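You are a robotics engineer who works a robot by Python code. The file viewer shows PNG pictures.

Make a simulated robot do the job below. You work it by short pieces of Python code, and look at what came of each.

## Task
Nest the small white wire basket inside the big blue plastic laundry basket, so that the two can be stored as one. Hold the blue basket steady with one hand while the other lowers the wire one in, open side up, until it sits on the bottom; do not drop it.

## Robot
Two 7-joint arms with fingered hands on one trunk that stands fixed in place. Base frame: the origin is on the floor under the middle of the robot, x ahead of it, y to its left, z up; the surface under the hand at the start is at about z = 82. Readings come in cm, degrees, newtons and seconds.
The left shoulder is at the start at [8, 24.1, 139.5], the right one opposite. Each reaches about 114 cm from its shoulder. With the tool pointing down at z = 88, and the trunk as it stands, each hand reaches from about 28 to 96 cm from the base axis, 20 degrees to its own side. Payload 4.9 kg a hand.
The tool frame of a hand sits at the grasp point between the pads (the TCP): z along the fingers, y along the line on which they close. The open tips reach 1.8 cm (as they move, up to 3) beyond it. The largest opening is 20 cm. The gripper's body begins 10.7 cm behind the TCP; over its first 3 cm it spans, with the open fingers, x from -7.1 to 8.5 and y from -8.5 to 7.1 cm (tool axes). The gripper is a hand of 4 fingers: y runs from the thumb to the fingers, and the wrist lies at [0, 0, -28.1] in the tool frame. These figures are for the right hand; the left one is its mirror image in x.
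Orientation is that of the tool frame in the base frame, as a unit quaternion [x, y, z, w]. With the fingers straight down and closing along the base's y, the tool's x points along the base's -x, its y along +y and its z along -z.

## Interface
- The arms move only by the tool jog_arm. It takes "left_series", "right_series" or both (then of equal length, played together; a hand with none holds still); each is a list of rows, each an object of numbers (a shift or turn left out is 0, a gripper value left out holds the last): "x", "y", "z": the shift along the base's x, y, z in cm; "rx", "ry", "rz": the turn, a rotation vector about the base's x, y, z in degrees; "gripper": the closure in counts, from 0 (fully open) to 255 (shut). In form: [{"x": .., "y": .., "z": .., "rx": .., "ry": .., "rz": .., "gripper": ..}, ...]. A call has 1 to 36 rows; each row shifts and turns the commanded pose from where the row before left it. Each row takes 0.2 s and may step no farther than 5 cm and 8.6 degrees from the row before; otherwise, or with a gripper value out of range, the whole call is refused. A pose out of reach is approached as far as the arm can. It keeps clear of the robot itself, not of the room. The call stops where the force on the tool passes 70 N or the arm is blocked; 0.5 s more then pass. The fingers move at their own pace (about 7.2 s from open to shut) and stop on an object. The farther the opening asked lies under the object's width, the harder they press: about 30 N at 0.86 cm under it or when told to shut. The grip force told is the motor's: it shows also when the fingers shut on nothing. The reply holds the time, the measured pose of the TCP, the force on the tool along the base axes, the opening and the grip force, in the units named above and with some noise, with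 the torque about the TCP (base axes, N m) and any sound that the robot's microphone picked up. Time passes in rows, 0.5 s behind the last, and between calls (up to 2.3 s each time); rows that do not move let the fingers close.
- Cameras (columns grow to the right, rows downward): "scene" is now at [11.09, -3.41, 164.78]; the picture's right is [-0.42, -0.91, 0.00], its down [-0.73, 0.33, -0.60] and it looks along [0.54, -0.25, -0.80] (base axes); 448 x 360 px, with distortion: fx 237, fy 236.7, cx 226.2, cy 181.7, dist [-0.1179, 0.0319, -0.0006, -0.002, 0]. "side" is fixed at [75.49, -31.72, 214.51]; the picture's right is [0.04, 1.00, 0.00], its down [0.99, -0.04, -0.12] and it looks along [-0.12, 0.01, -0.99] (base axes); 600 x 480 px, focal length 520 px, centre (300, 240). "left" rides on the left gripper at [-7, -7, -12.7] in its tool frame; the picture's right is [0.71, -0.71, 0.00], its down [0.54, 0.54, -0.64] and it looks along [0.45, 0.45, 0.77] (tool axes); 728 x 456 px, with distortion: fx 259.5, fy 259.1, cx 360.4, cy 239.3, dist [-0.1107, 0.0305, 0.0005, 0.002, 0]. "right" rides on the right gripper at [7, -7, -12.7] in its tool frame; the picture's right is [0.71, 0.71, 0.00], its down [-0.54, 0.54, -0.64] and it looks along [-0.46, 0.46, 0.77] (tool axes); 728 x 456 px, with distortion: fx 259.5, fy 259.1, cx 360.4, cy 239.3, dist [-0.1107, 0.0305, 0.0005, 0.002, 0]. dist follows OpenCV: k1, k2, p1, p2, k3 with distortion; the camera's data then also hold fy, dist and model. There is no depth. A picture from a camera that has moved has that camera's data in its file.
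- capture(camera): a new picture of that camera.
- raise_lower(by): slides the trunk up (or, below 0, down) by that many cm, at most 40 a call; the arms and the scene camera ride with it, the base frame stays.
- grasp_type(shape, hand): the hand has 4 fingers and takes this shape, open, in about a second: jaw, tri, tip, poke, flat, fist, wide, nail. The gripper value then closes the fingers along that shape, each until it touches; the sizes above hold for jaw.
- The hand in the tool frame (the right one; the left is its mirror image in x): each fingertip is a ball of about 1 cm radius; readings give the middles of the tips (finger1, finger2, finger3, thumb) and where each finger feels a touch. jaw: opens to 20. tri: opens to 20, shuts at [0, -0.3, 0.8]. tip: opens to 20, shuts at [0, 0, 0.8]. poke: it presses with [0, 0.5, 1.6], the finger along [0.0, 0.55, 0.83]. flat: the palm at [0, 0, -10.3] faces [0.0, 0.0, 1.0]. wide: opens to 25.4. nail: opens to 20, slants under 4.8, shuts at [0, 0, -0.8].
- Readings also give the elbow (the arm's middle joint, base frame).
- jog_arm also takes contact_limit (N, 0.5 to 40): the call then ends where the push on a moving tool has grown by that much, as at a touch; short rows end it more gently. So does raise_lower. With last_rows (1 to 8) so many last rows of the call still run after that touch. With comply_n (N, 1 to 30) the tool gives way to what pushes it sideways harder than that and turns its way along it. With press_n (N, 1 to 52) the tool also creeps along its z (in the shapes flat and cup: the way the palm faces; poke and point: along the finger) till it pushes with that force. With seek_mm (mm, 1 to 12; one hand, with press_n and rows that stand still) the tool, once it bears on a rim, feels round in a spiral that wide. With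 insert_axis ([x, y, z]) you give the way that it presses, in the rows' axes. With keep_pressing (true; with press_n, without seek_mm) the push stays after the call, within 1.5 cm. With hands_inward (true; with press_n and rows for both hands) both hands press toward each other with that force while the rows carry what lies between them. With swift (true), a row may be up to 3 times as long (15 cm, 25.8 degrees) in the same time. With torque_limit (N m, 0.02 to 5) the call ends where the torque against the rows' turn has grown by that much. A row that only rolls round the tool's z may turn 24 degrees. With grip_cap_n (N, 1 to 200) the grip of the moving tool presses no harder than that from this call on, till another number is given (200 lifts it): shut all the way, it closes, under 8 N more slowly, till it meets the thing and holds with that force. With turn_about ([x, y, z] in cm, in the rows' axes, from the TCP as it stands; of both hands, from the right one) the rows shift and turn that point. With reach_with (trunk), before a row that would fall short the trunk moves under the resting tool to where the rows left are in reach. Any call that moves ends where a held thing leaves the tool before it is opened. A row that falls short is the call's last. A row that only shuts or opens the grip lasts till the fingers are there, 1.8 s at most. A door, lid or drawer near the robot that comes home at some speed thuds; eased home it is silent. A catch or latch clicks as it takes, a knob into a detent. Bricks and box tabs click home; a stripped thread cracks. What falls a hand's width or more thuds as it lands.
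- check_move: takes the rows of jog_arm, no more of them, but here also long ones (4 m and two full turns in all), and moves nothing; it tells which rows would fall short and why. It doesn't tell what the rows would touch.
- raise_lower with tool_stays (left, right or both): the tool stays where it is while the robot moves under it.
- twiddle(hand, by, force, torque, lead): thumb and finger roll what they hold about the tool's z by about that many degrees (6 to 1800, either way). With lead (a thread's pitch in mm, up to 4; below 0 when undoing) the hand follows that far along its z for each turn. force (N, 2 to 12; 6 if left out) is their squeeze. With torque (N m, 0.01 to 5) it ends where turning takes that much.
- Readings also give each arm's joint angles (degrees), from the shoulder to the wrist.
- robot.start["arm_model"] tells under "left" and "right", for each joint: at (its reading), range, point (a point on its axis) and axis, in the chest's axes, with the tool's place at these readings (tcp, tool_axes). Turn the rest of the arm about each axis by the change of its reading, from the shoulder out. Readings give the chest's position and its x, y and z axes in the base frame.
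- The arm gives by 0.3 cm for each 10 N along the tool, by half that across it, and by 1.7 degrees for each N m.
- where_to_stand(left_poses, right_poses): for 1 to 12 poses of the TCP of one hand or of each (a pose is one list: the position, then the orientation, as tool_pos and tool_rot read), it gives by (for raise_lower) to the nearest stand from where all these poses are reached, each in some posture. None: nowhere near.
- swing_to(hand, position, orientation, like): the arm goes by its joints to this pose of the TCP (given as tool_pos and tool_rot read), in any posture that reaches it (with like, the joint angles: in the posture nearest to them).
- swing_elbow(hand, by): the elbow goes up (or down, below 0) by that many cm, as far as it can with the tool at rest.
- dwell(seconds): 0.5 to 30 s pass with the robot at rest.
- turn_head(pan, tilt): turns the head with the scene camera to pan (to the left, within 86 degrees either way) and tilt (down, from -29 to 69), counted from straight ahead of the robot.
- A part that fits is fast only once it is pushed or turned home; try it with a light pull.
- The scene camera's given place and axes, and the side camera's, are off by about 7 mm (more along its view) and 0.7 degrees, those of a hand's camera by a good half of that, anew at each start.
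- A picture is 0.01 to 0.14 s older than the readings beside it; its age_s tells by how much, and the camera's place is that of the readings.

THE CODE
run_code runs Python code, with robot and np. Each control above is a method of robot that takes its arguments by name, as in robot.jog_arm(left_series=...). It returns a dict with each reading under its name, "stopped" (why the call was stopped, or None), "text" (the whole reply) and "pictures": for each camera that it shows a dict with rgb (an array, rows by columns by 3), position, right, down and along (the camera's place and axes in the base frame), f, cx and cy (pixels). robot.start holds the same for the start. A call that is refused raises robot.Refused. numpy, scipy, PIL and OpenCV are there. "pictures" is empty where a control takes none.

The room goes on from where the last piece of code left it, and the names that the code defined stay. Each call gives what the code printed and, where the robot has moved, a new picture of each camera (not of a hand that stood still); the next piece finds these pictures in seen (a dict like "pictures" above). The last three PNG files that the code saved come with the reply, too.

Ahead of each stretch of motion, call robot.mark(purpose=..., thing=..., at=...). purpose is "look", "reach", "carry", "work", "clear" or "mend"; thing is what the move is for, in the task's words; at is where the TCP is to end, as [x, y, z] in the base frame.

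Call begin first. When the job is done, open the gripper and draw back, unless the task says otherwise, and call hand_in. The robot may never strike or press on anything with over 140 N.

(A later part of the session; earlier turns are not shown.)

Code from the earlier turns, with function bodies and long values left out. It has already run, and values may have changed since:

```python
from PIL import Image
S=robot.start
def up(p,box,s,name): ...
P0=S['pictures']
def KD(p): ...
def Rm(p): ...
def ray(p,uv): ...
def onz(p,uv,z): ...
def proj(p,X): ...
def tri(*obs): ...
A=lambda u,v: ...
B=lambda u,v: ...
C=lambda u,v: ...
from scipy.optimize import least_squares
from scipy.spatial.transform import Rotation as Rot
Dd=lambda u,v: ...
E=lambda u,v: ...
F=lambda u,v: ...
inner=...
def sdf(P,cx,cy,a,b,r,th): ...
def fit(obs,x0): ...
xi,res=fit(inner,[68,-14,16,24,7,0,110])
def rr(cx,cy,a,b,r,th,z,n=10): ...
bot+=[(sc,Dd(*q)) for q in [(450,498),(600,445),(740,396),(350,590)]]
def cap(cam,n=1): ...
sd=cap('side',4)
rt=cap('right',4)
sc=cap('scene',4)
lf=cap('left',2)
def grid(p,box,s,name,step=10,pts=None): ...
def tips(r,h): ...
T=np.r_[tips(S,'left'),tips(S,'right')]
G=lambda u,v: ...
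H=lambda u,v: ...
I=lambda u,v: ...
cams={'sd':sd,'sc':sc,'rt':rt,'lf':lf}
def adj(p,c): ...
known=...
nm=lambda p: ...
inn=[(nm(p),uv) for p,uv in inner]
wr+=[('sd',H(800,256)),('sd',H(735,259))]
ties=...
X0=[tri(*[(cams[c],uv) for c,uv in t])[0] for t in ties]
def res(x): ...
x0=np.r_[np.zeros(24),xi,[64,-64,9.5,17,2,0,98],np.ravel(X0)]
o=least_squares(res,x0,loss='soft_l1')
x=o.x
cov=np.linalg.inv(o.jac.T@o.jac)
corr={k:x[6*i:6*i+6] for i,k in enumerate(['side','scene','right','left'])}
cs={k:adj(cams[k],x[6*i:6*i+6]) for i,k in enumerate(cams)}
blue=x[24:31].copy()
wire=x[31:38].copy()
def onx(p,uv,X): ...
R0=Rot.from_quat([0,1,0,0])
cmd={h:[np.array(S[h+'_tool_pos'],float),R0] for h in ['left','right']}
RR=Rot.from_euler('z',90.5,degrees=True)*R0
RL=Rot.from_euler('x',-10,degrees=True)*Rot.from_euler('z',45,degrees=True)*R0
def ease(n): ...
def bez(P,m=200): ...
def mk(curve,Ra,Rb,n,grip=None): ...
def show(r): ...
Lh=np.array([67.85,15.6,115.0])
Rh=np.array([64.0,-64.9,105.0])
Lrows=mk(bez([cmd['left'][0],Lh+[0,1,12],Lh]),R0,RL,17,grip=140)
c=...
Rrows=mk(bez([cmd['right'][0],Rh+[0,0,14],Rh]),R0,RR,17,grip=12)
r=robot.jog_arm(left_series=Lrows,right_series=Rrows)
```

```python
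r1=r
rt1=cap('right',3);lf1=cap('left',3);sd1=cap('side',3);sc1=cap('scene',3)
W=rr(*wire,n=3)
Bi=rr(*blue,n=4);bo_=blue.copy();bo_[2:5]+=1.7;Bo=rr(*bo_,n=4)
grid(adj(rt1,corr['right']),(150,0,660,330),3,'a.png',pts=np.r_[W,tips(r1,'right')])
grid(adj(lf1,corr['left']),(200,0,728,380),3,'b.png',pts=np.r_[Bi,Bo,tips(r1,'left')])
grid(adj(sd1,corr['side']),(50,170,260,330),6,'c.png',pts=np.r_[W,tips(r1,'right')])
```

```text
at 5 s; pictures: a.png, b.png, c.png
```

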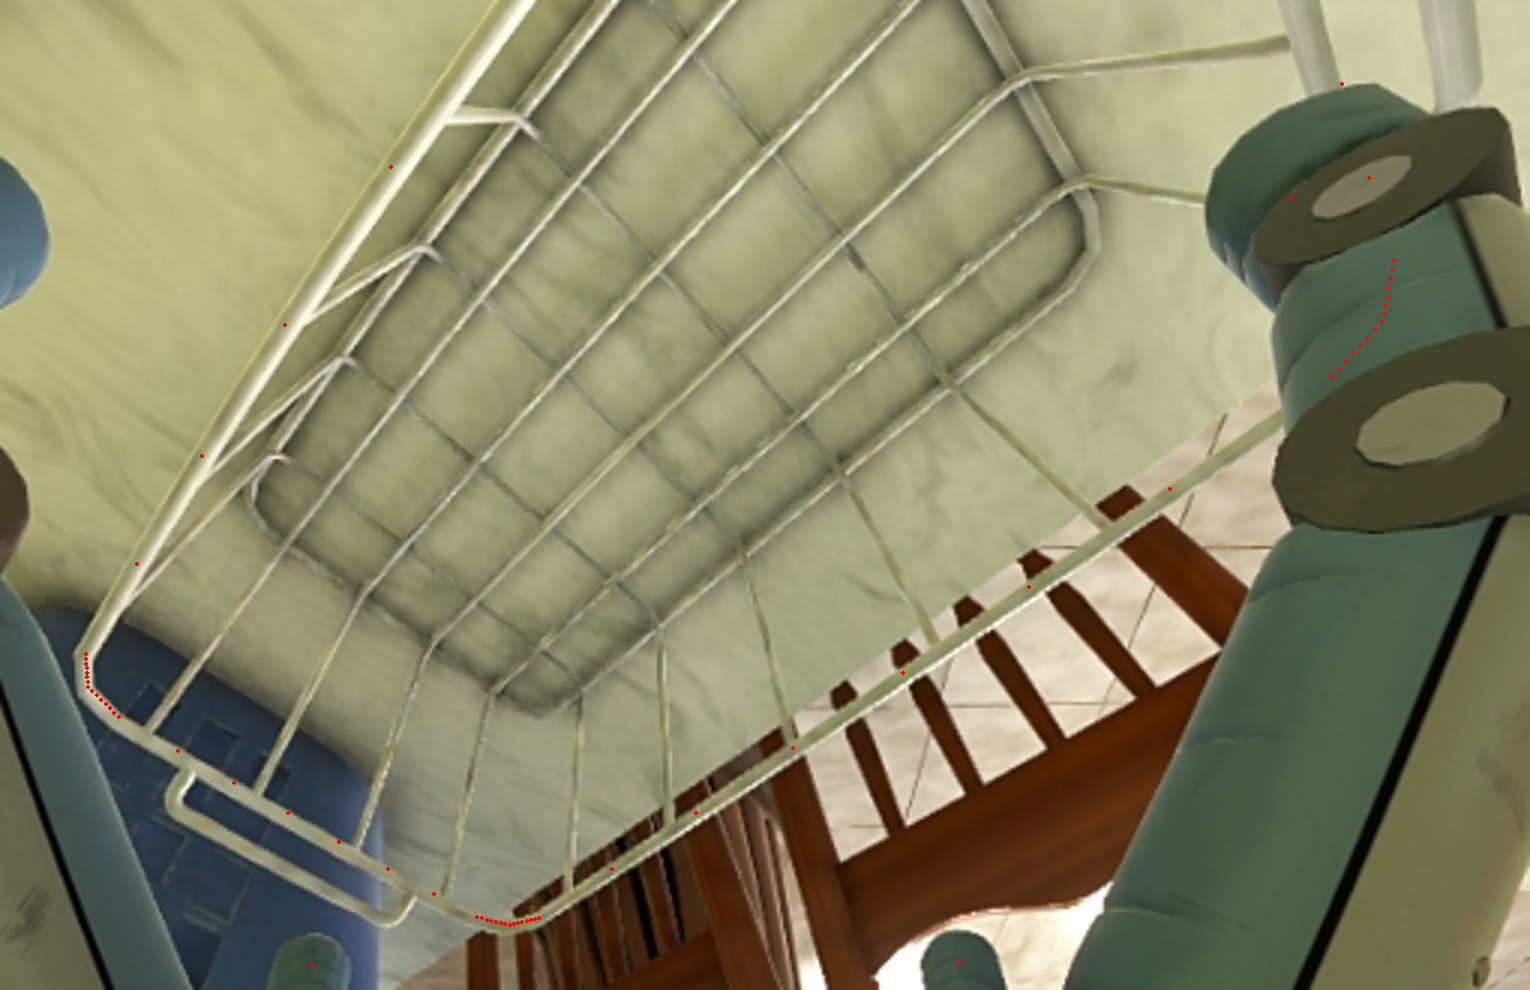

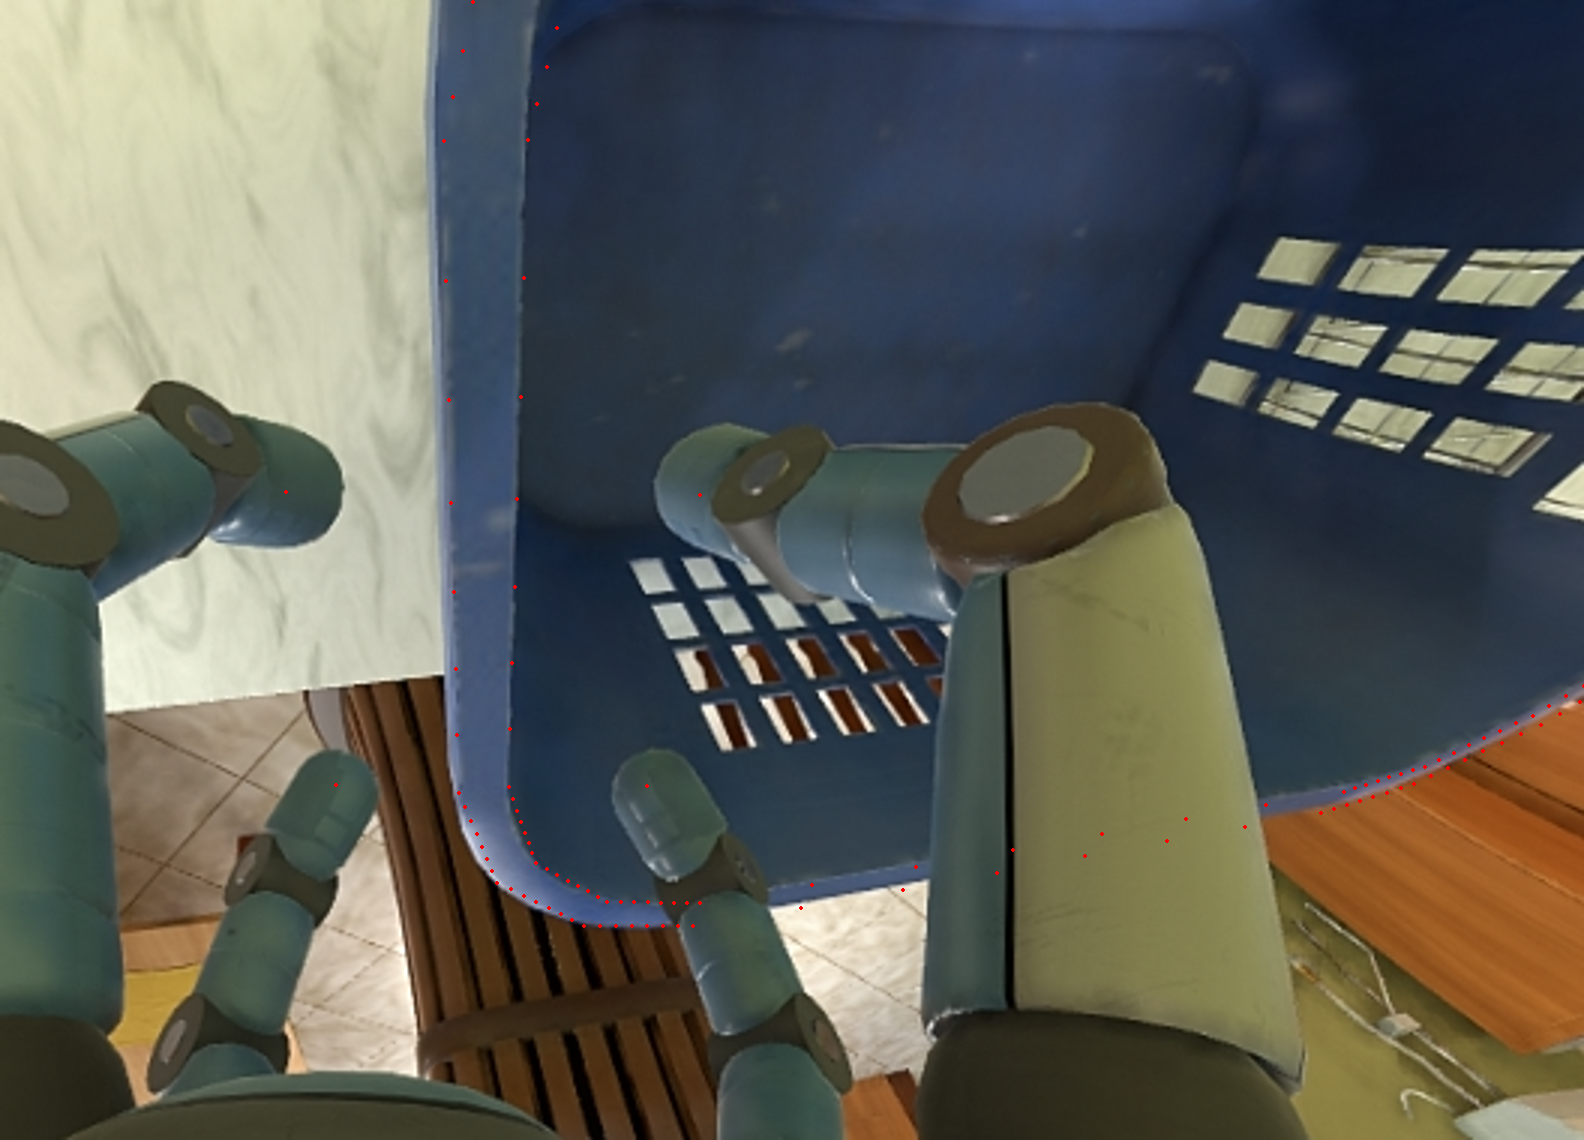

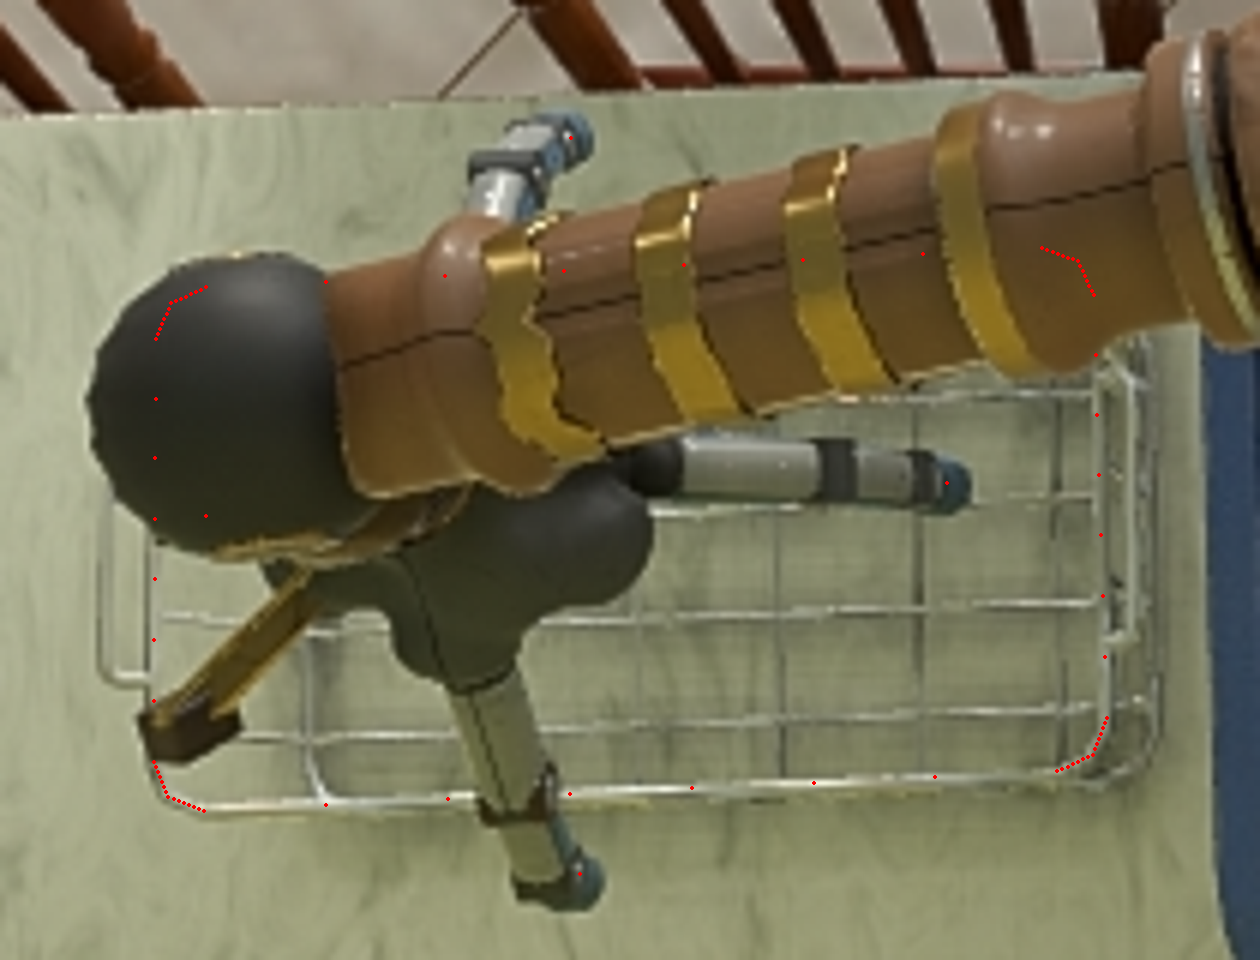

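```python
J=lambda u,v:(150+u/3-.5,v/3-.5)
p1=adj(rt1,corr['right'])
ob=[(p1,J(*q)) for q in [(510,10),(432,120),(295,322),(205,478),(125,603),(85,665),(110,712),(146,737),(258,798),(355,852),(445,902),(505,927),(570,895),(792,750),(938,650),(1115,530),(1270,425),(1302,42),(1316,85)]]
ob+=[(cs[c],uv) for c,uv in wr]
w2,e=fit(ob,wire);print(w2,np.degrees(w2[5]),e)
print([onz(p1,J(*q),w2[6]) for q in [(432,120),(295,322),(205,478),(570,895),(670,830),(792,750),(938,650),(1115,530)]])
print(tri((p1,J(432,120)),(cs['rt'],B(372,362))),tri((p1,J(295,322)),(cs['rt'],B(478,452))))
print(tri((p1,J(172,808)),(cs['rt'],B(803,624)),(cs['sd'],H(1132,638))))
print(tri((p1,J(522,120)),(cs['rt'],B(458,316))))
```

```text
[ 63.98 -65.12   9.94  17.9    1.75   0.01  97.55] 0.5599133670780952 [-0.08 -0.08 -0.09 -0.29 -0.19 -0.06 -0.05  0.13 -0.01 -0.01  0.04 -0.02
 -0.17 -0.02 -0.04  0.02  0.09 -0.31 -0.3   0.02  0.14  0.25  0.05  0.12
  0.08  0.08  0.12 -0.06 -0.04  0.01  0.03  0.09  0.01  0.25 -0.03 -0.01
  0.01  0.01  0.01  0.17 -0.06  0.01 -0.01 -0.1   0.04 -0.04 -0.03  0.11
  0.11]
[array([ 73.88, -68.75,  97.55]), array([ 73.81, -63.06,  97.55]), array([ 73.56, -57.72,  97.55]), array([ 54.08, -51.42,  97.55]), array([ 54.06, -57.12,  97.55]), array([ 54.04, -62.95,  97.55]), array([ 54.12, -68.9 ,  97.55]), array([ 54.12, -74.99,  97.55])]
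(array([ 73.85, -68.78,  97.79]), [0.01, 0.01]) (array([ 73.93, -62.9 ,  97.26]), [0.08, 0.08])
(array([ 68.87, -45.97,  98.92]), [0.22, 0.06, 0.17])
(array([ 73.69, -68.87,  83.41]), [0.06, 0.06])
at 5 s; pictures: none, as the robot has not moved
```

```python
robot.mark(purpose='reach',thing='white wire basket (right hand) and rim of the blue laundry basket (left hand)',at=[64.0,-64.8,96.9])
Lg=np.array([67.8,14.0,106.3]);Rg=np.array([63.98,-64.8,96.9])
Lr=mk(bez([r1['left_tool_pos'],Lg]),RL,RL,7,grip=165)+[dict(gripper=255)]*12
Rr=mk(bez([r1['right_tool_pos'],Rg]),RR,RR,7,grip=24)+[dict(gripper=62)]*12
r=robot.jog_arm(left_series=Lr,right_series=Rr,grip_cap_n=18);show(r);r2=r
```

```text
clock: 13.0
left_tool_pos: [67.81, 14.11, 106.43]
left_tool_rot: [-0.381, 0.92, -0.08, -0.035]
left_force: [-0.7, 0.5, 0.4]
left_mean force: [-0.1, -0.14, 0.02]
left_ft_torque: [-0.12, -0.01, 0.0]
left_grip_width: 1.93
left_finger_force: 17.9
left_shape: jaw
left_fingertips: [[-2.37, 0.31, 0.56], [-0.29, 2.31, 0.54], [1.27, -0.06, 0.61], [-0.03, -1.27, 0.66]]
left_touch: [[-2.02, -0.19, 0.49], [0.04, 1.77, 0.48], [0.71, 0.22, 0.47], [-0.32, -0.83, 0.53]]
left_joint angles: [43.6, 94.4, -100.0, 104.1, -83.0, 70.5, 13.4]
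left_elbow: [43.06, 51.88, 142.14]
right_tool_pos: [64.19, -65.0, 97.08]
right_tool_rot: [0.711, -0.703, 0.001, -0.002]
right_force: [0.8, -0.2, 2.1]
right_mean force: [0.74, -0.55, 1.98]
right_ft_torque: [0.02, -0.17, 0.03]
right_grip_width: 18.95
right_finger_force: 3.3
right_shape: wide
right_fingertips: [[9.14, 0.03, 0.96], [-0.04, 11.04, 0.8], [-9.0, 0.0, 1.02], [0.03, -11.29, 0.7]]
right_touch: [-, [0.02, 10.19, -0.74], -, [0.05, -10.41, -0.58]]
right_joint angles: [-2.6, 86.2, 103.4, 82.5, 92.7, 76.1, -81.3]
right_elbow: [52.68, -26.16, 135.51]
left joints allow a turn about the tool's z of: [180.0, -160.0]
right joints allow a turn about the tool's z of: [250.0, -90.0]
trunk travel left (down, up): [-41.3, 42.7]
chest position: [0.76, 0.0, 139.35]
chest axes: [[1.0, 0.0001, -0.0056], [-0.0001, 1.0, 0.0], [0.0056, 0.0, 1.0]]
head pan, tilt: [-24.8, 52.8]
at 13 s; pictures: scene, right, left, side
```

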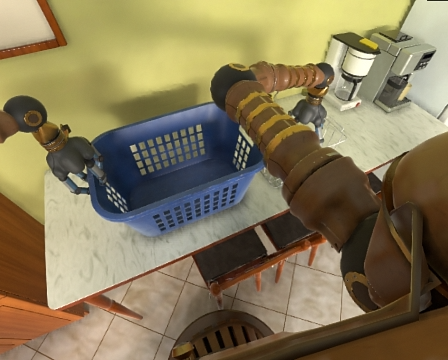

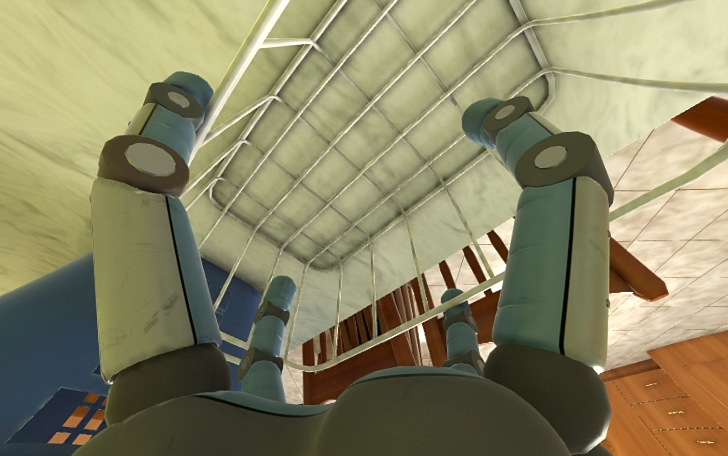

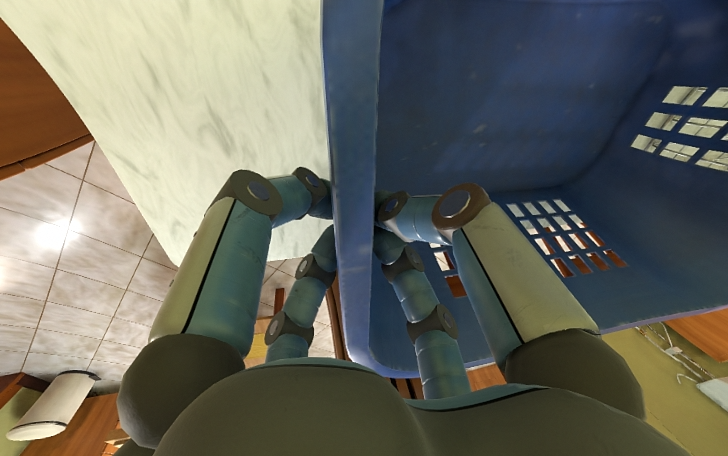

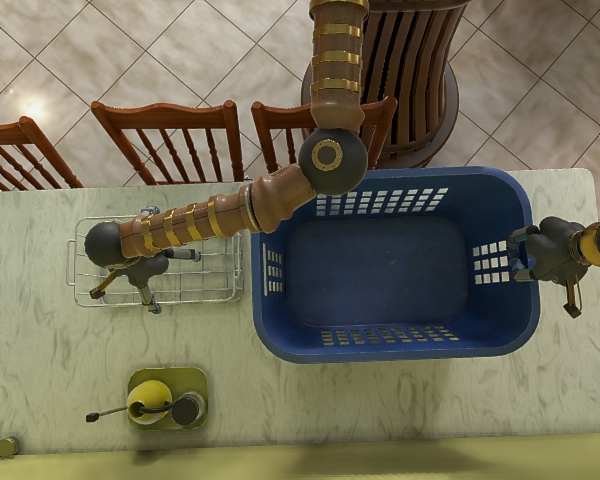

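```python
r=robot.jog_arm(right_series=[dict(gripper=90)],grip_cap_n=18)
def sh(r,h=('right',)):
    print('stopped',r['stopped'])
    for l in r['text'].split('\n'):
        if not (l.startswith('left') or l.startswith('right') or l.startswith('chest') or l.startswith('trunk') or l.startswith('head')) or any(l.startswith(a+'_') for a in h): print(l)
sh(r)
```

```text
stopped None
clock: 13.9
right_tool_pos: [64.22, -64.87, 97.16]
right_tool_rot: [0.711, -0.703, 0.005, -0.003]
right_force: [1.3, -0.5, 2.4]
right_mean force: [0.68, -0.83, 1.84]
right_ft_torque: [0.02, -0.38, -0.02]
right_grip_width: 15.84
right_finger_force: 8.1
right_shape: wide
right_fingertips: [[6.83, -0.04, 1.2], [-0.05, 11.0, 0.68], [-6.83, 0.01, 1.14], [0.01, -11.48, 0.62]]
right_touch: [-, [0.01, 10.12, -0.34], -, [0.04, -10.41, -0.51]]
right_joint angles: [-2.7, 86.3, 103.5, 82.8, 93.0, 76.0, -81.6]
right_elbow: [52.49, -25.96, 135.65]
at 14 s; pictures: scene, right, side
```

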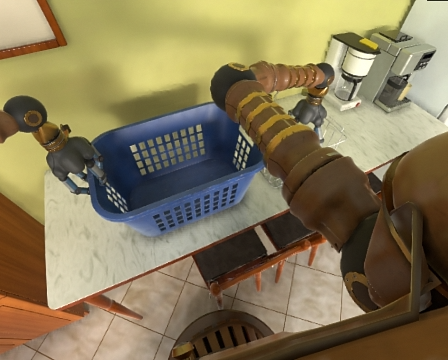

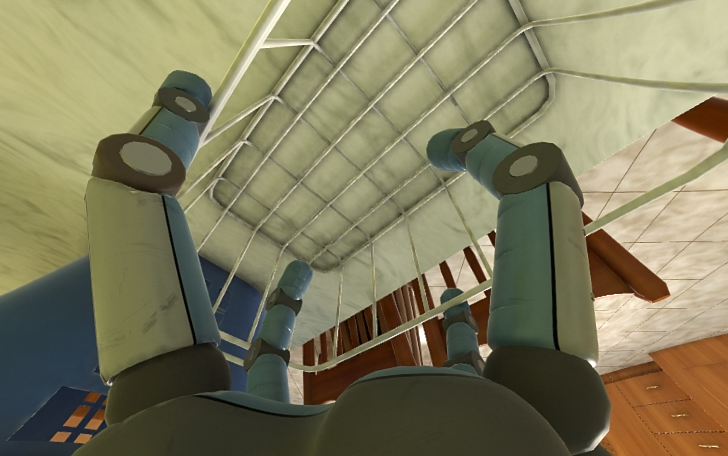

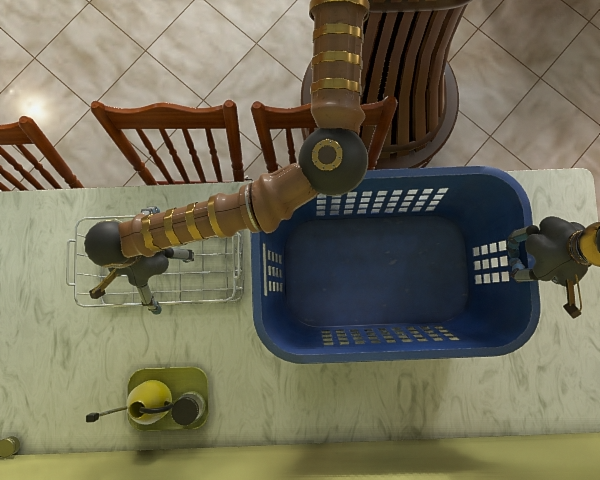

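```python
robot.mark(purpose='carry',thing='white wire basket, into the blue laundry basket',at=[67.85,-13.6,97.5])
r=robot.jog_arm(right_series=[dict(z=z) for z in (.3,.6,.8,.8,.5)]);sh(r);r3=r
```

```text
stopped stopped in row 5 (right hand): the held thing left the tool; the commanded pose is now the measured one
clock: 15.5
right_tool_pos: [64.19, -65.0, 99.95]
right_tool_rot: [0.711, -0.703, -0.001, 0.001]
right_force: [0.2, 1.3, -0.1]
right_ft_torque: [0.0, 0.02, -0.03]
right_grip_width: 15.25
right_finger_force: 0.0
right_shape: wide
right_fingertips: [[7.02, 0.03, 1.0], [-0.05, 7.7, 1.14], [-6.99, 0.02, 1.04], [0.04, -8.7, 1.18]]
right_joint angles: [-3.1, 88.1, 101.8, 83.4, 90.7, 78.0, -81.2]
right_elbow: [52.49, -25.79, 136.85]
stopped in row 5 (right hand): the held thing left the tool; the commanded pose is now the measured one
at 16 s; pictures: scene, right, side
```

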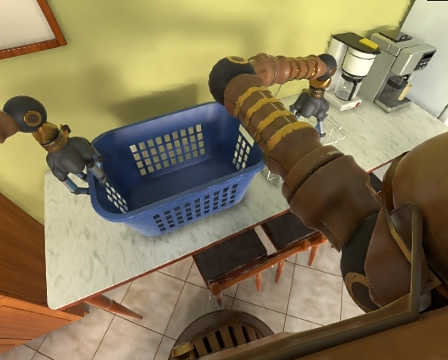

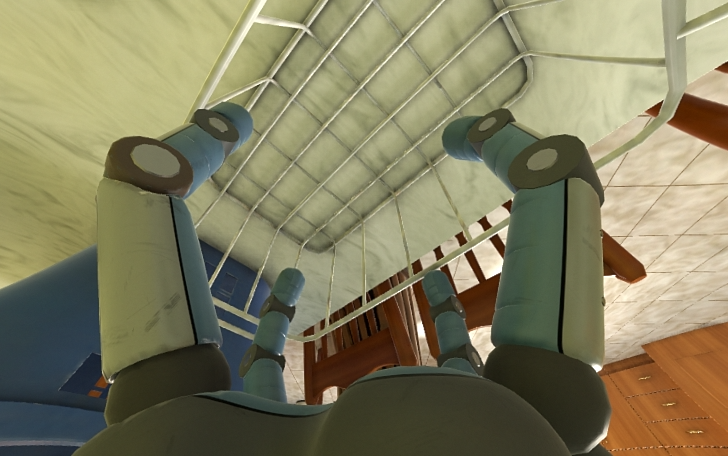

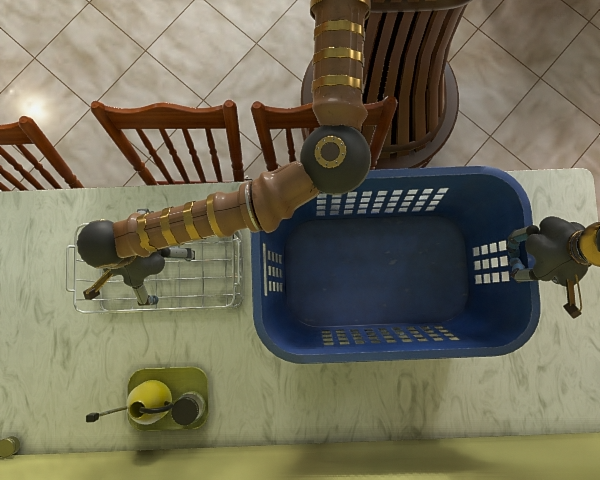

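```python
import os,glob
print(r2['pictures'].keys(), r3['pictures'].keys())
def toolcam(p,r,h):
    R=Rot.from_quat(r[h+'_tool_rot']).inv();q=dict(p)
    q['position']=R.apply(np.array(p['position'])-r[h+'_tool_pos'])
    for k in ['right','down','along']:q[k]=R.apply(p[k])
    return q
tc=toolcam(adj(rt1,corr['right']),r1,'right')
for name,j2,j3,tip in [('jaw open',(160,160),(184,100),(10.97,.77)),('wide12',(112,152),(97,62),(13.15,-.65)),('3N',(150,158),(178,99),(11.29,.7)),('8N',(137,157),(185,103),(11.48,.62)),('after',(152,160),(219,124),(8.7,1.18))]:
    a=onx(tc,j2,1.3);b=onx(tc,j3,1.1)
    a=np.array([-a[1],a[2]]);b=np.array([-b[1],b[2]]);t=np.array(tip)
    an=lambda v:round(float(np.degrees(np.arctan2(v[0],v[1]))),1)
    print(name,a,b,t,'mid',an(b-a),np.linalg.norm(b-a).round(2),'dist',an(t-b),np.linalg.norm(t-b).round(2))
rt3=cap('right',3);sd3=cap('side',3)
r=robot.capture(camera='right');print(r['text'])
w3=w2.copy();w3[0]+=1.3;w3[1]-=.3
grid(adj(rt3,corr['right']),(150,0,728,360),3,'a.png',pts=rr(*w3,n=3))
grid(adj(sd3,corr['side']),(50,170,260,330),6,'b.png',pts=rr(*w3,n=3))
if 'right' in r2['pictures']: up(r2['pictures']['right'],(80,40,330,260),4,'c.png')
```

```text
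dict_keys([]) dict_keys([])
jaw open [ 9.21 -6.1 ] [10.66 -2.17] [10.97  0.77] mid 20.2 4.19 dist 6.1 2.96
wide12 [10.   -6.85] [12.67 -3.62] [13.15 -0.65] mid 39.6 4.19 dist 9.2 3.01
3N [ 9.4  -6.26] [10.78 -2.39] [11.29  0.7 ] mid 19.6 4.11 dist 9.4 3.13
8N [ 9.6  -6.51] [10.53 -2.31] [11.48  0.62] mid 12.6 4.31 dist 17.9 3.08
after [ 9.33 -6.28] [ 9.19 -1.99] [8.7  1.18] mid -1.8 4.3 dist -8.8 3.2
taken
at 16 s; pictures: a.png, b.png
```

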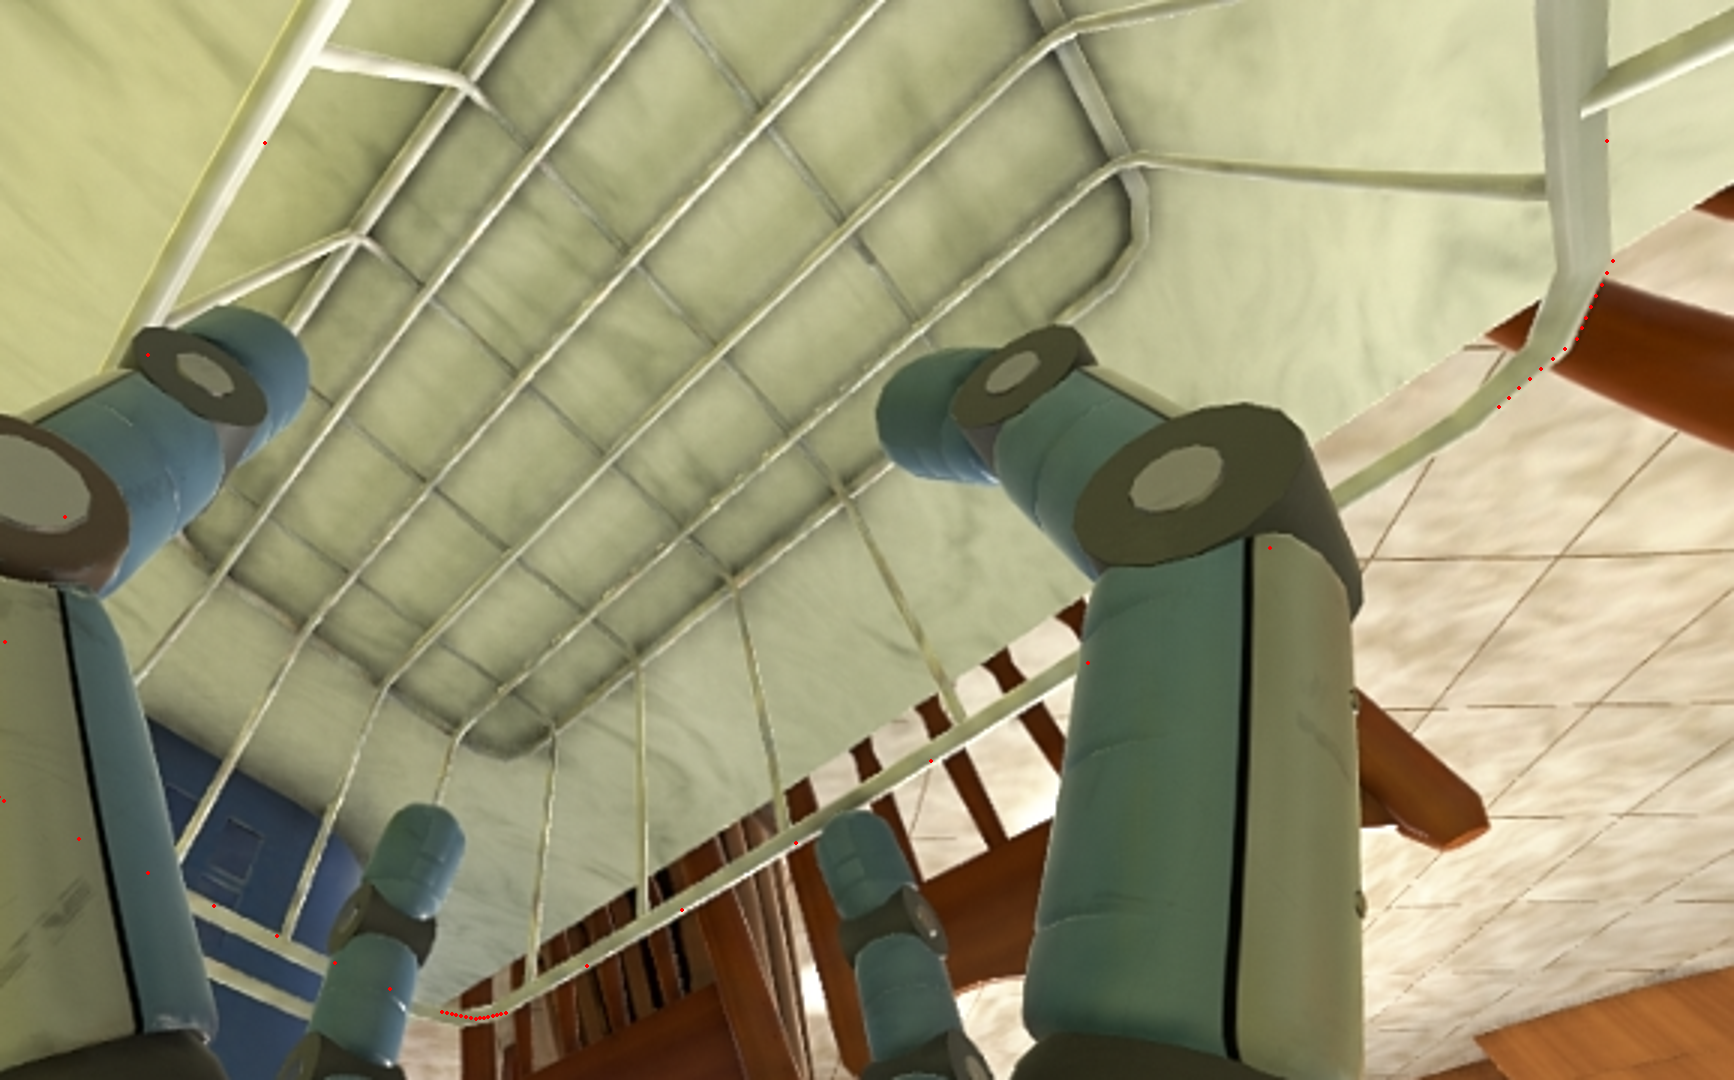

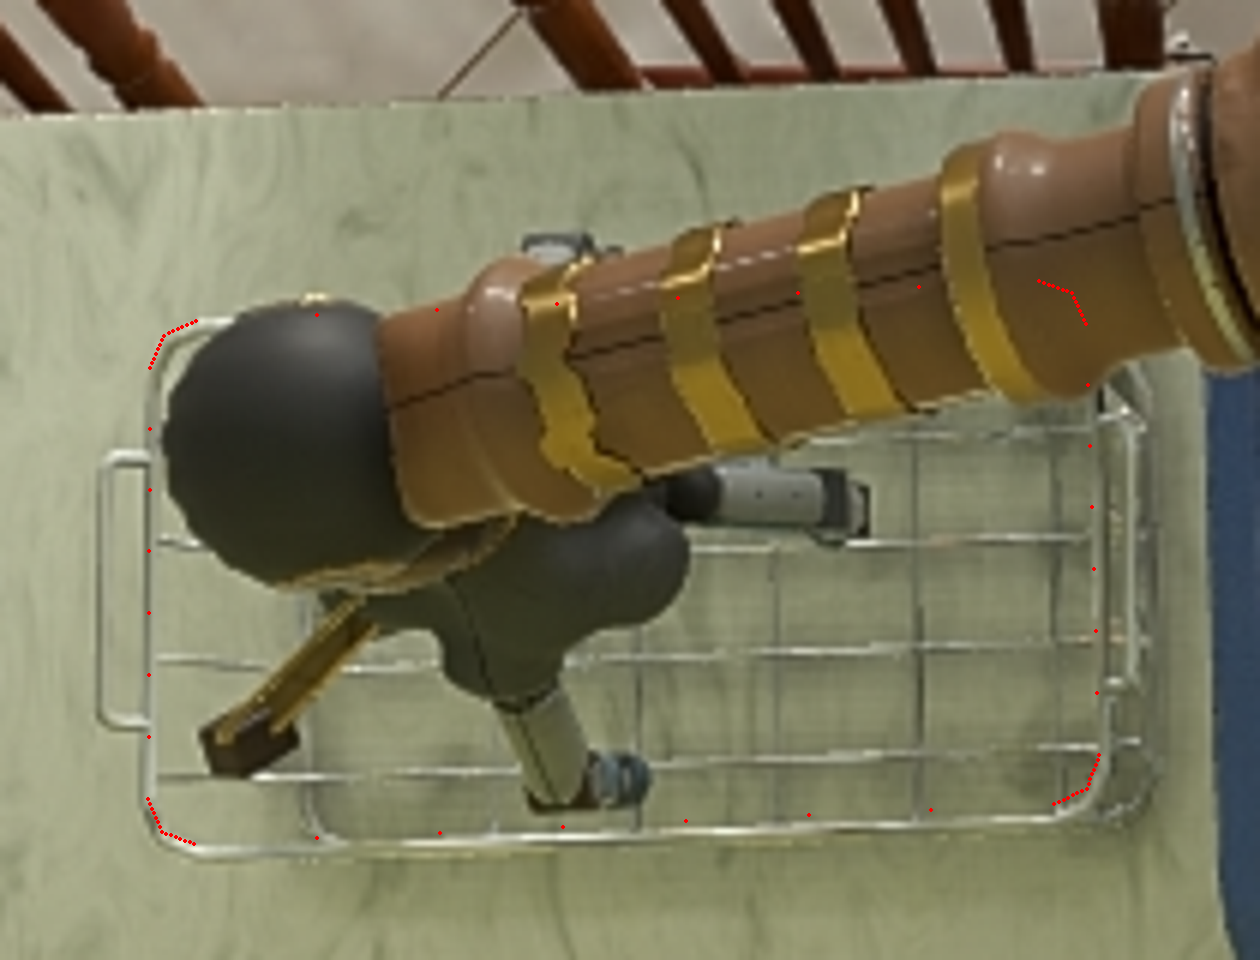

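```python
p3=adj(rt3,corr['right']);s3=adj(sd3,corr['side'])
obr=[(p3,J(*q)) for q in [(310,20),(240,150),(160,300),(200,905),(285,942),(465,1020),(532,990),(643,923),(785,838),(965,730),(1070,665),(1400,465),(1578,185),(1572,30)]]
obs_=[(s3,H(*q)) for q in [(153,400),(150,600),(147,780),(220,853),(500,842),(800,831),(1040,821),(1103,740),(1098,500),(212,324)]]
def fit3(ob,w):
    f=lambda x:[sdf(onz(p,uv,w[6]),x[0],x[1],w[2],w[3],w[4],x[2]) for p,uv in ob]
    o=least_squares(f,[w[0],w[1],w[5]]);return o.x[:2],np.degrees(o.x[2]),np.array(f(o.x))
w2[6]=97.65
print(fit3(obr,w2));print(fit3(obs_,w2));print(rt3['position'])
```

```text
(array([ 65.63, -65.21]), np.float64(-0.09016527233159015), array([-0.03, -0.09, -0.14, -0.02, -0.26,  0.06,  0.05, -0.08, -0.13,
       -0.1 , -0.1 ,  0.04, -0.11, -0.13]))
(array([ 65.75, -65.27]), np.float64(-0.04429556986268593), array([ 0.07,  0.06,  0.07,  0.08,  0.04,  0.03, -0.02,  0.1 ,  0.09,
        0.13]))
[ 71.17 -71.92 112.57]
at 16 s; pictures: none, as the robot has not moved
```

```python
robot.mark(purpose='mend',thing='white wire basket: grip it anew, deeper over the rim',at=[65.67,-64.95,94.9])
p=np.array(r3['right_tool_pos']);top=np.array([65.67,-64.95,101.2]);Rg=np.array([65.67,-64.95,94.85])
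rows=mk(bez([p,top]),RR,RR,8,grip=0)
del rows[0]['gripper']
rows[0]['z']+=.4;rows[1]['z']+=.2;rows[3]['z']-=.2;rows[4]['z']-=.2;rows[5]['z']-=.2
rows+=[dict(gripper=0)]*4+mk(bez([top,Rg]),RR,RR,7,grip=0)
r=robot.jog_arm(right_series=rows,contact_limit=5);sh(r);r4=r
if r['stopped'] is None:
    r=robot.jog_arm(right_series=[dict(gripper=255)]*20,grip_cap_n=30);sh(r);r5=r
```

```text
stopped None
clock: 21.1
right_tool_pos: [65.61, -64.9, 94.91]
right_tool_rot: [0.711, -0.703, -0.001, 0.0]
right_force: [0.2, 0.1, -0.3]
right_ft_torque: [-0.02, 0.03, 0.01]
right_grip_width: 25.42
right_finger_force: 0.1
right_shape: wide
right_fingertips: [[13.83, 0.02, -0.93], [0.04, 13.8, -0.9], [-13.78, 0.0, -0.9], [0.04, -13.59, -1.13]]
right_joint angles: [-1.7, 84.7, 104.2, 78.6, 92.8, 75.0, -78.5]
right_elbow: [52.38, -26.87, 134.17]
stopped None
clock: 30.4
right_tool_pos: [65.62, -64.82, 94.94]
right_tool_rot: [0.711, -0.704, -0.005, 0.006]
right_force: [0.6, -0.2, 2.2]
right_mean force: [0.47, 0.03, 0.19]
right_ft_torque: [-0.02, 0.43, 0.02]
right_grip_width: 11.3
right_finger_force: 30.2
right_shape: wide
right_fingertips: [[0.59, 0.04, 0.53], [0.03, 12.35, -0.22], [-0.69, 0.05, 0.64], [-0.08, -10.07, 0.55]]
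right_touch: [-, [-0.01, 11.54, -2.57], -, [-0.09, -9.12, -2.42]]
right_joint angles: [-1.7, 84.5, 103.9, 78.0, 92.0, 75.3, -77.8]
right_elbow: [52.75, -26.78, 134.09]
at 30 s; pictures: scene, right, side
```

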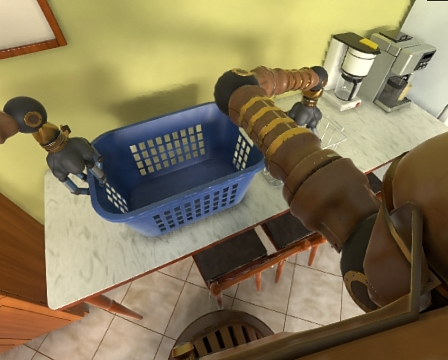

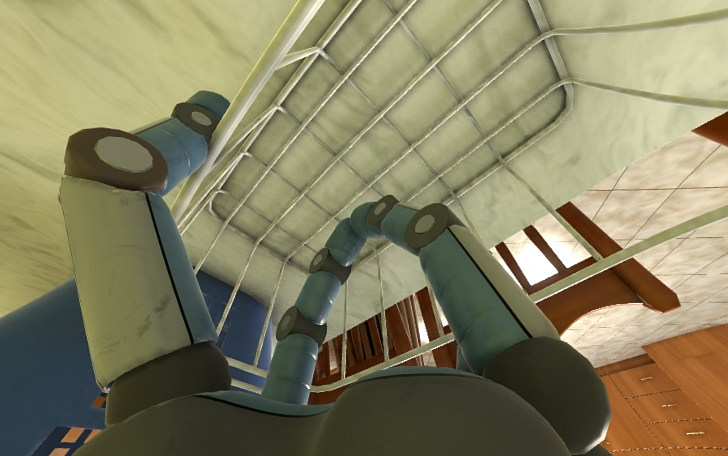

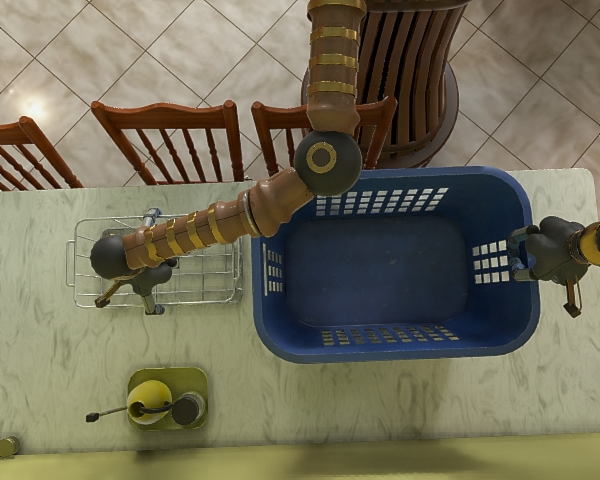

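```python
robot.mark(purpose='carry',thing='white wire basket, into the blue laundry basket',at=[69,-13.6,95.5])
r=robot.jog_arm(right_series=[dict(z=z) for z in (.2,.35,.4,.35,.2,0,0,0)]);sh(r);r6=r
```

```text
stopped None
clock: 32.5
right_tool_pos: [65.75, -64.77, 96.47]
right_tool_rot: [0.711, -0.704, -0.001, 0.0]
right_force: [0.8, -0.5, -5.3]
right_mean force: [-0.16, -0.11, -4.98]
right_ft_torque: [0.03, -0.02, -0.02]
right_grip_width: 11.29
right_finger_force: 30.3
right_shape: wide
right_fingertips: [[0.59, 0.04, 0.53], [0.04, 12.11, 0.0], [-0.69, 0.05, 0.64], [-0.03, -10.24, 0.51]]
right_touch: [-, [-0.01, 11.34, -2.3], -, [-0.07, -9.16, -2.38]]
right_joint angles: [-2.1, 85.8, 103.6, 79.4, 92.1, 75.8, -78.7]
right_elbow: [52.43, -26.57, 135.1]
at 32 s; pictures: scene, right, side
```

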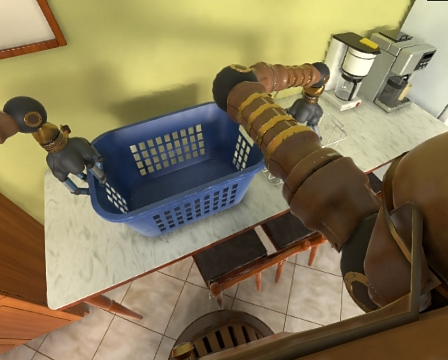

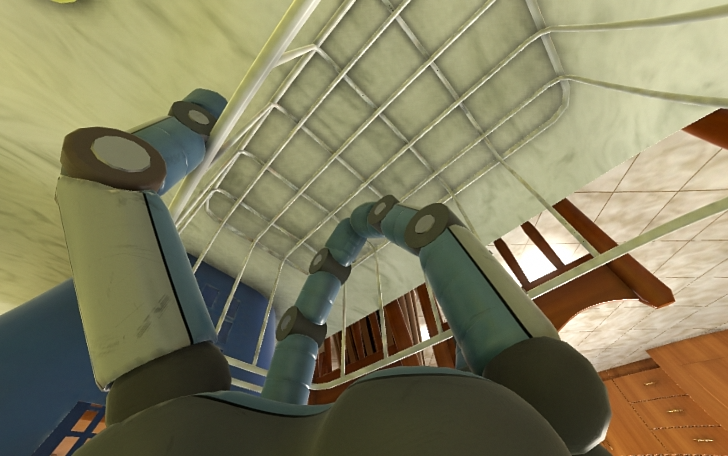

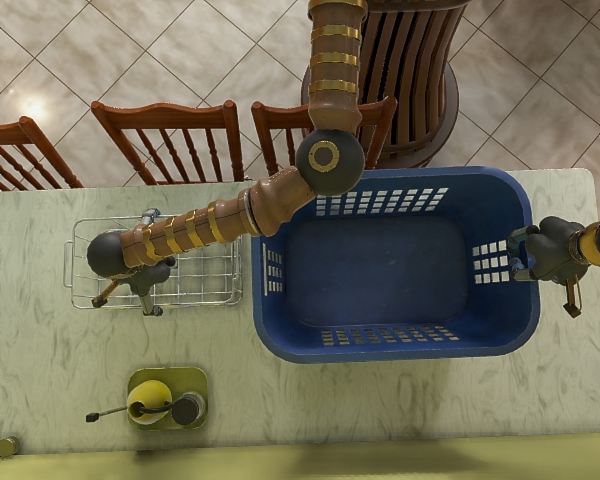

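```python
a=seen['right']
r=robot.dwell(seconds=2);sh(r);r7=r
b=cap('right',1)
im=np.stack([a['rgb'].mean(2),b['rgb'].mean(2),b['rgb'].mean(2)],-1).astype(np.uint8)
Image.fromarray(im).resize((1456,912),Image.BICUBIC).save('a.png')
p=np.array(r['right_tool_pos'])
over=np.array([68.9,-15.5,128.0])
cv=np.r_[bez([p,p+[0,0,25]],40),bez([p+[0,0,25],p+[0,0,32.5],p+[.6,8,32.5]],40)[1:],bez([p+[.6,8,32.5],over+[-.3,-5,1],over],80)[1:]]
rows=mk(cv,RR,RR,30)
print(max(np.linalg.norm([q['x'],q['y'],q['z']]) for q in rows))
print(robot.check_move(right_series=rows+[dict(y=2,z=-32)])['text'])
```

```text
stopped None
clock: 34.5
right_tool_pos: [65.75, -64.77, 96.46]
right_tool_rot: [0.711, -0.704, -0.002, 0.001]
right_force: [0.5, -0.4, -5.1]
right_mean force: [-0.04, 0.25, -4.9]
right_ft_torque: [-0.01, -0.04, 0.0]
right_grip_width: 11.28
right_finger_force: 30.2
right_shape: wide
right_fingertips: [[0.59, 0.04, 0.53], [0.03, 11.91, 0.13], [-0.69, 0.05, 0.64], [0.07, -10.45, 0.4]]
right_touch: [-, [0.0, 11.19, -1.99], -, [-0.01, -9.4, -2.49]]
right_joint angles: [-2.1, 85.7, 103.6, 79.4, 92.0, 75.8, -78.6]
right_elbow: [52.43, -26.57, 135.1]
3.2149181190371934
every row is in reach
right fingertips at the last pose, as now bent (base frame): [[68.8, -14.2, 95.3], [56.8, -13.7, 95.9], [68.7, -12.9, 95.3], [79.2, -13.5, 95.5]]
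at 34 s; pictures: scene, side, a.png
```

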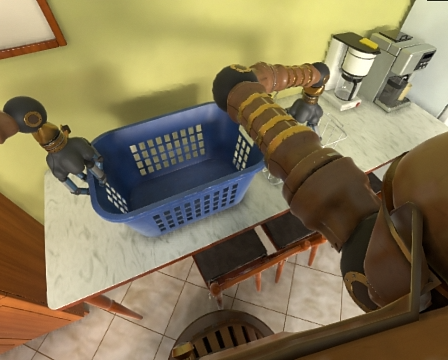

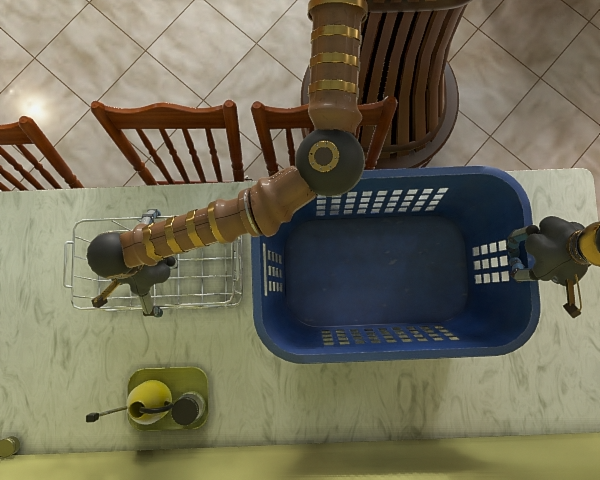

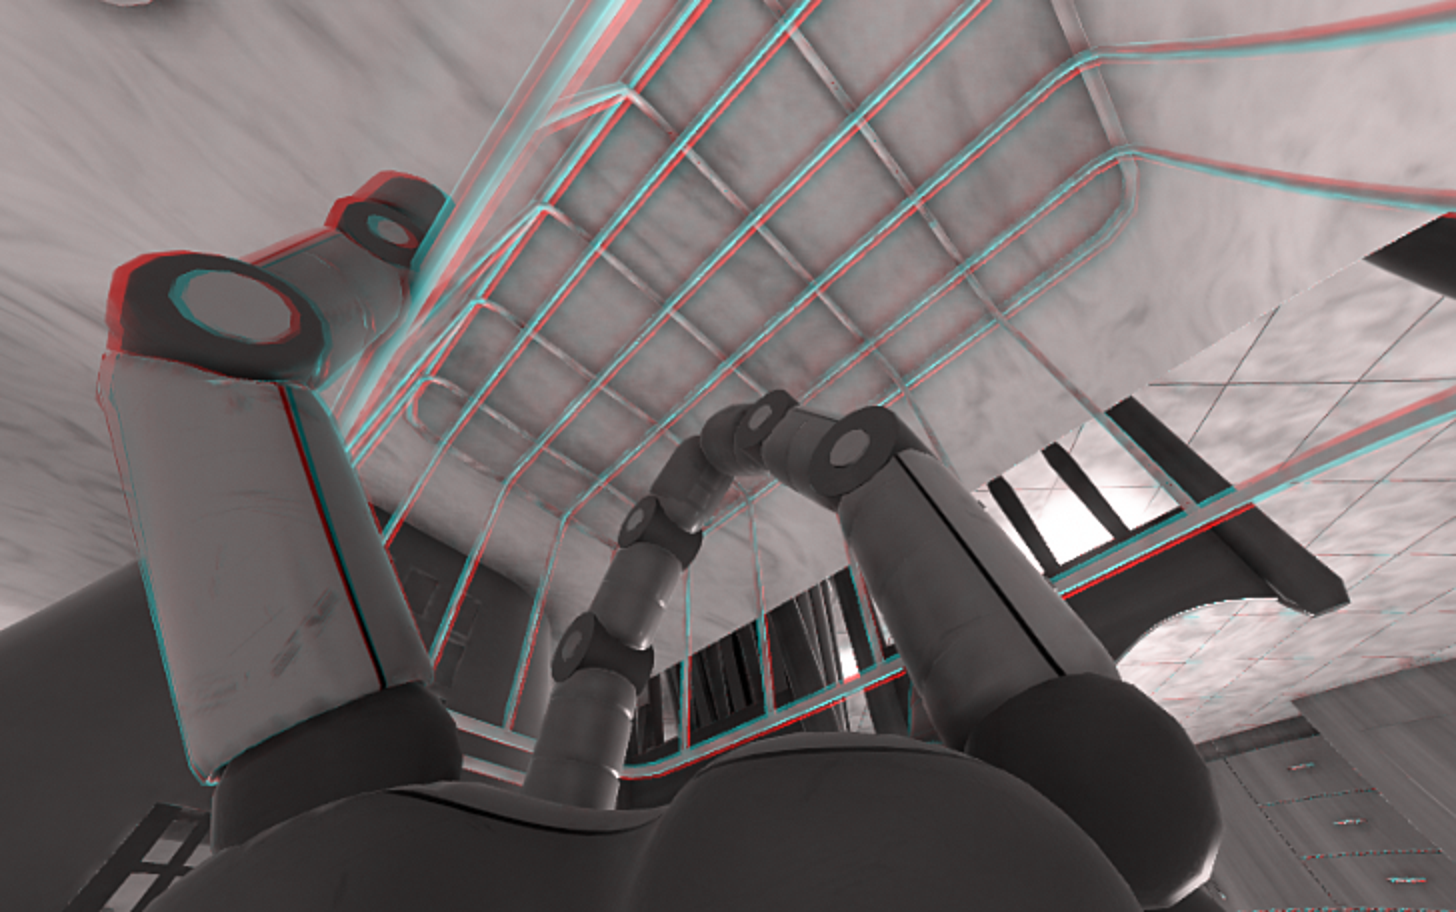

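```python
def gs(r):
    t=r['right_fingertips'];c=r['right_touch']
    print(r['clock'],r['stopped'],'f2',t[1],c[1],'th',t[3],c[3],'F',r['right_finger_force'],r.get('right_mean force',r['right_force']))
for i in range(4):
    r=robot.dwell(seconds=1);gs(r)
```

```text
35.5 None f2 [0.03, 11.91, 0.13] [-0.02, 11.14, -1.92] th [0.07, -10.45, 0.4] [0.02, -9.44, -2.45] F 29.8 [-0.08, -0.04, -4.48]
36.5 None f2 [0.03, 11.91, 0.13] [-0.07, 11.28, -1.87] th [0.07, -10.45, 0.4] [0.0, -9.39, -2.51] F 30.2 [-0.07, 0.11, -4.92]
37.5 None f2 [0.03, 11.91, 0.13] [-0.02, 11.16, -1.85] th [0.07, -10.45, 0.4] [-0.05, -9.45, -2.55] F 29.5 [0.13, -0.11, -4.95]
38.5 None f2 [0.03, 11.91, 0.13] [0.0, 11.19, -1.85] th [0.07, -10.45, 0.4] [-0.02, -9.37, -2.59] F 29.7 [0.08, 0.01, -4.78]
at 38 s; pictures: scene, side
```

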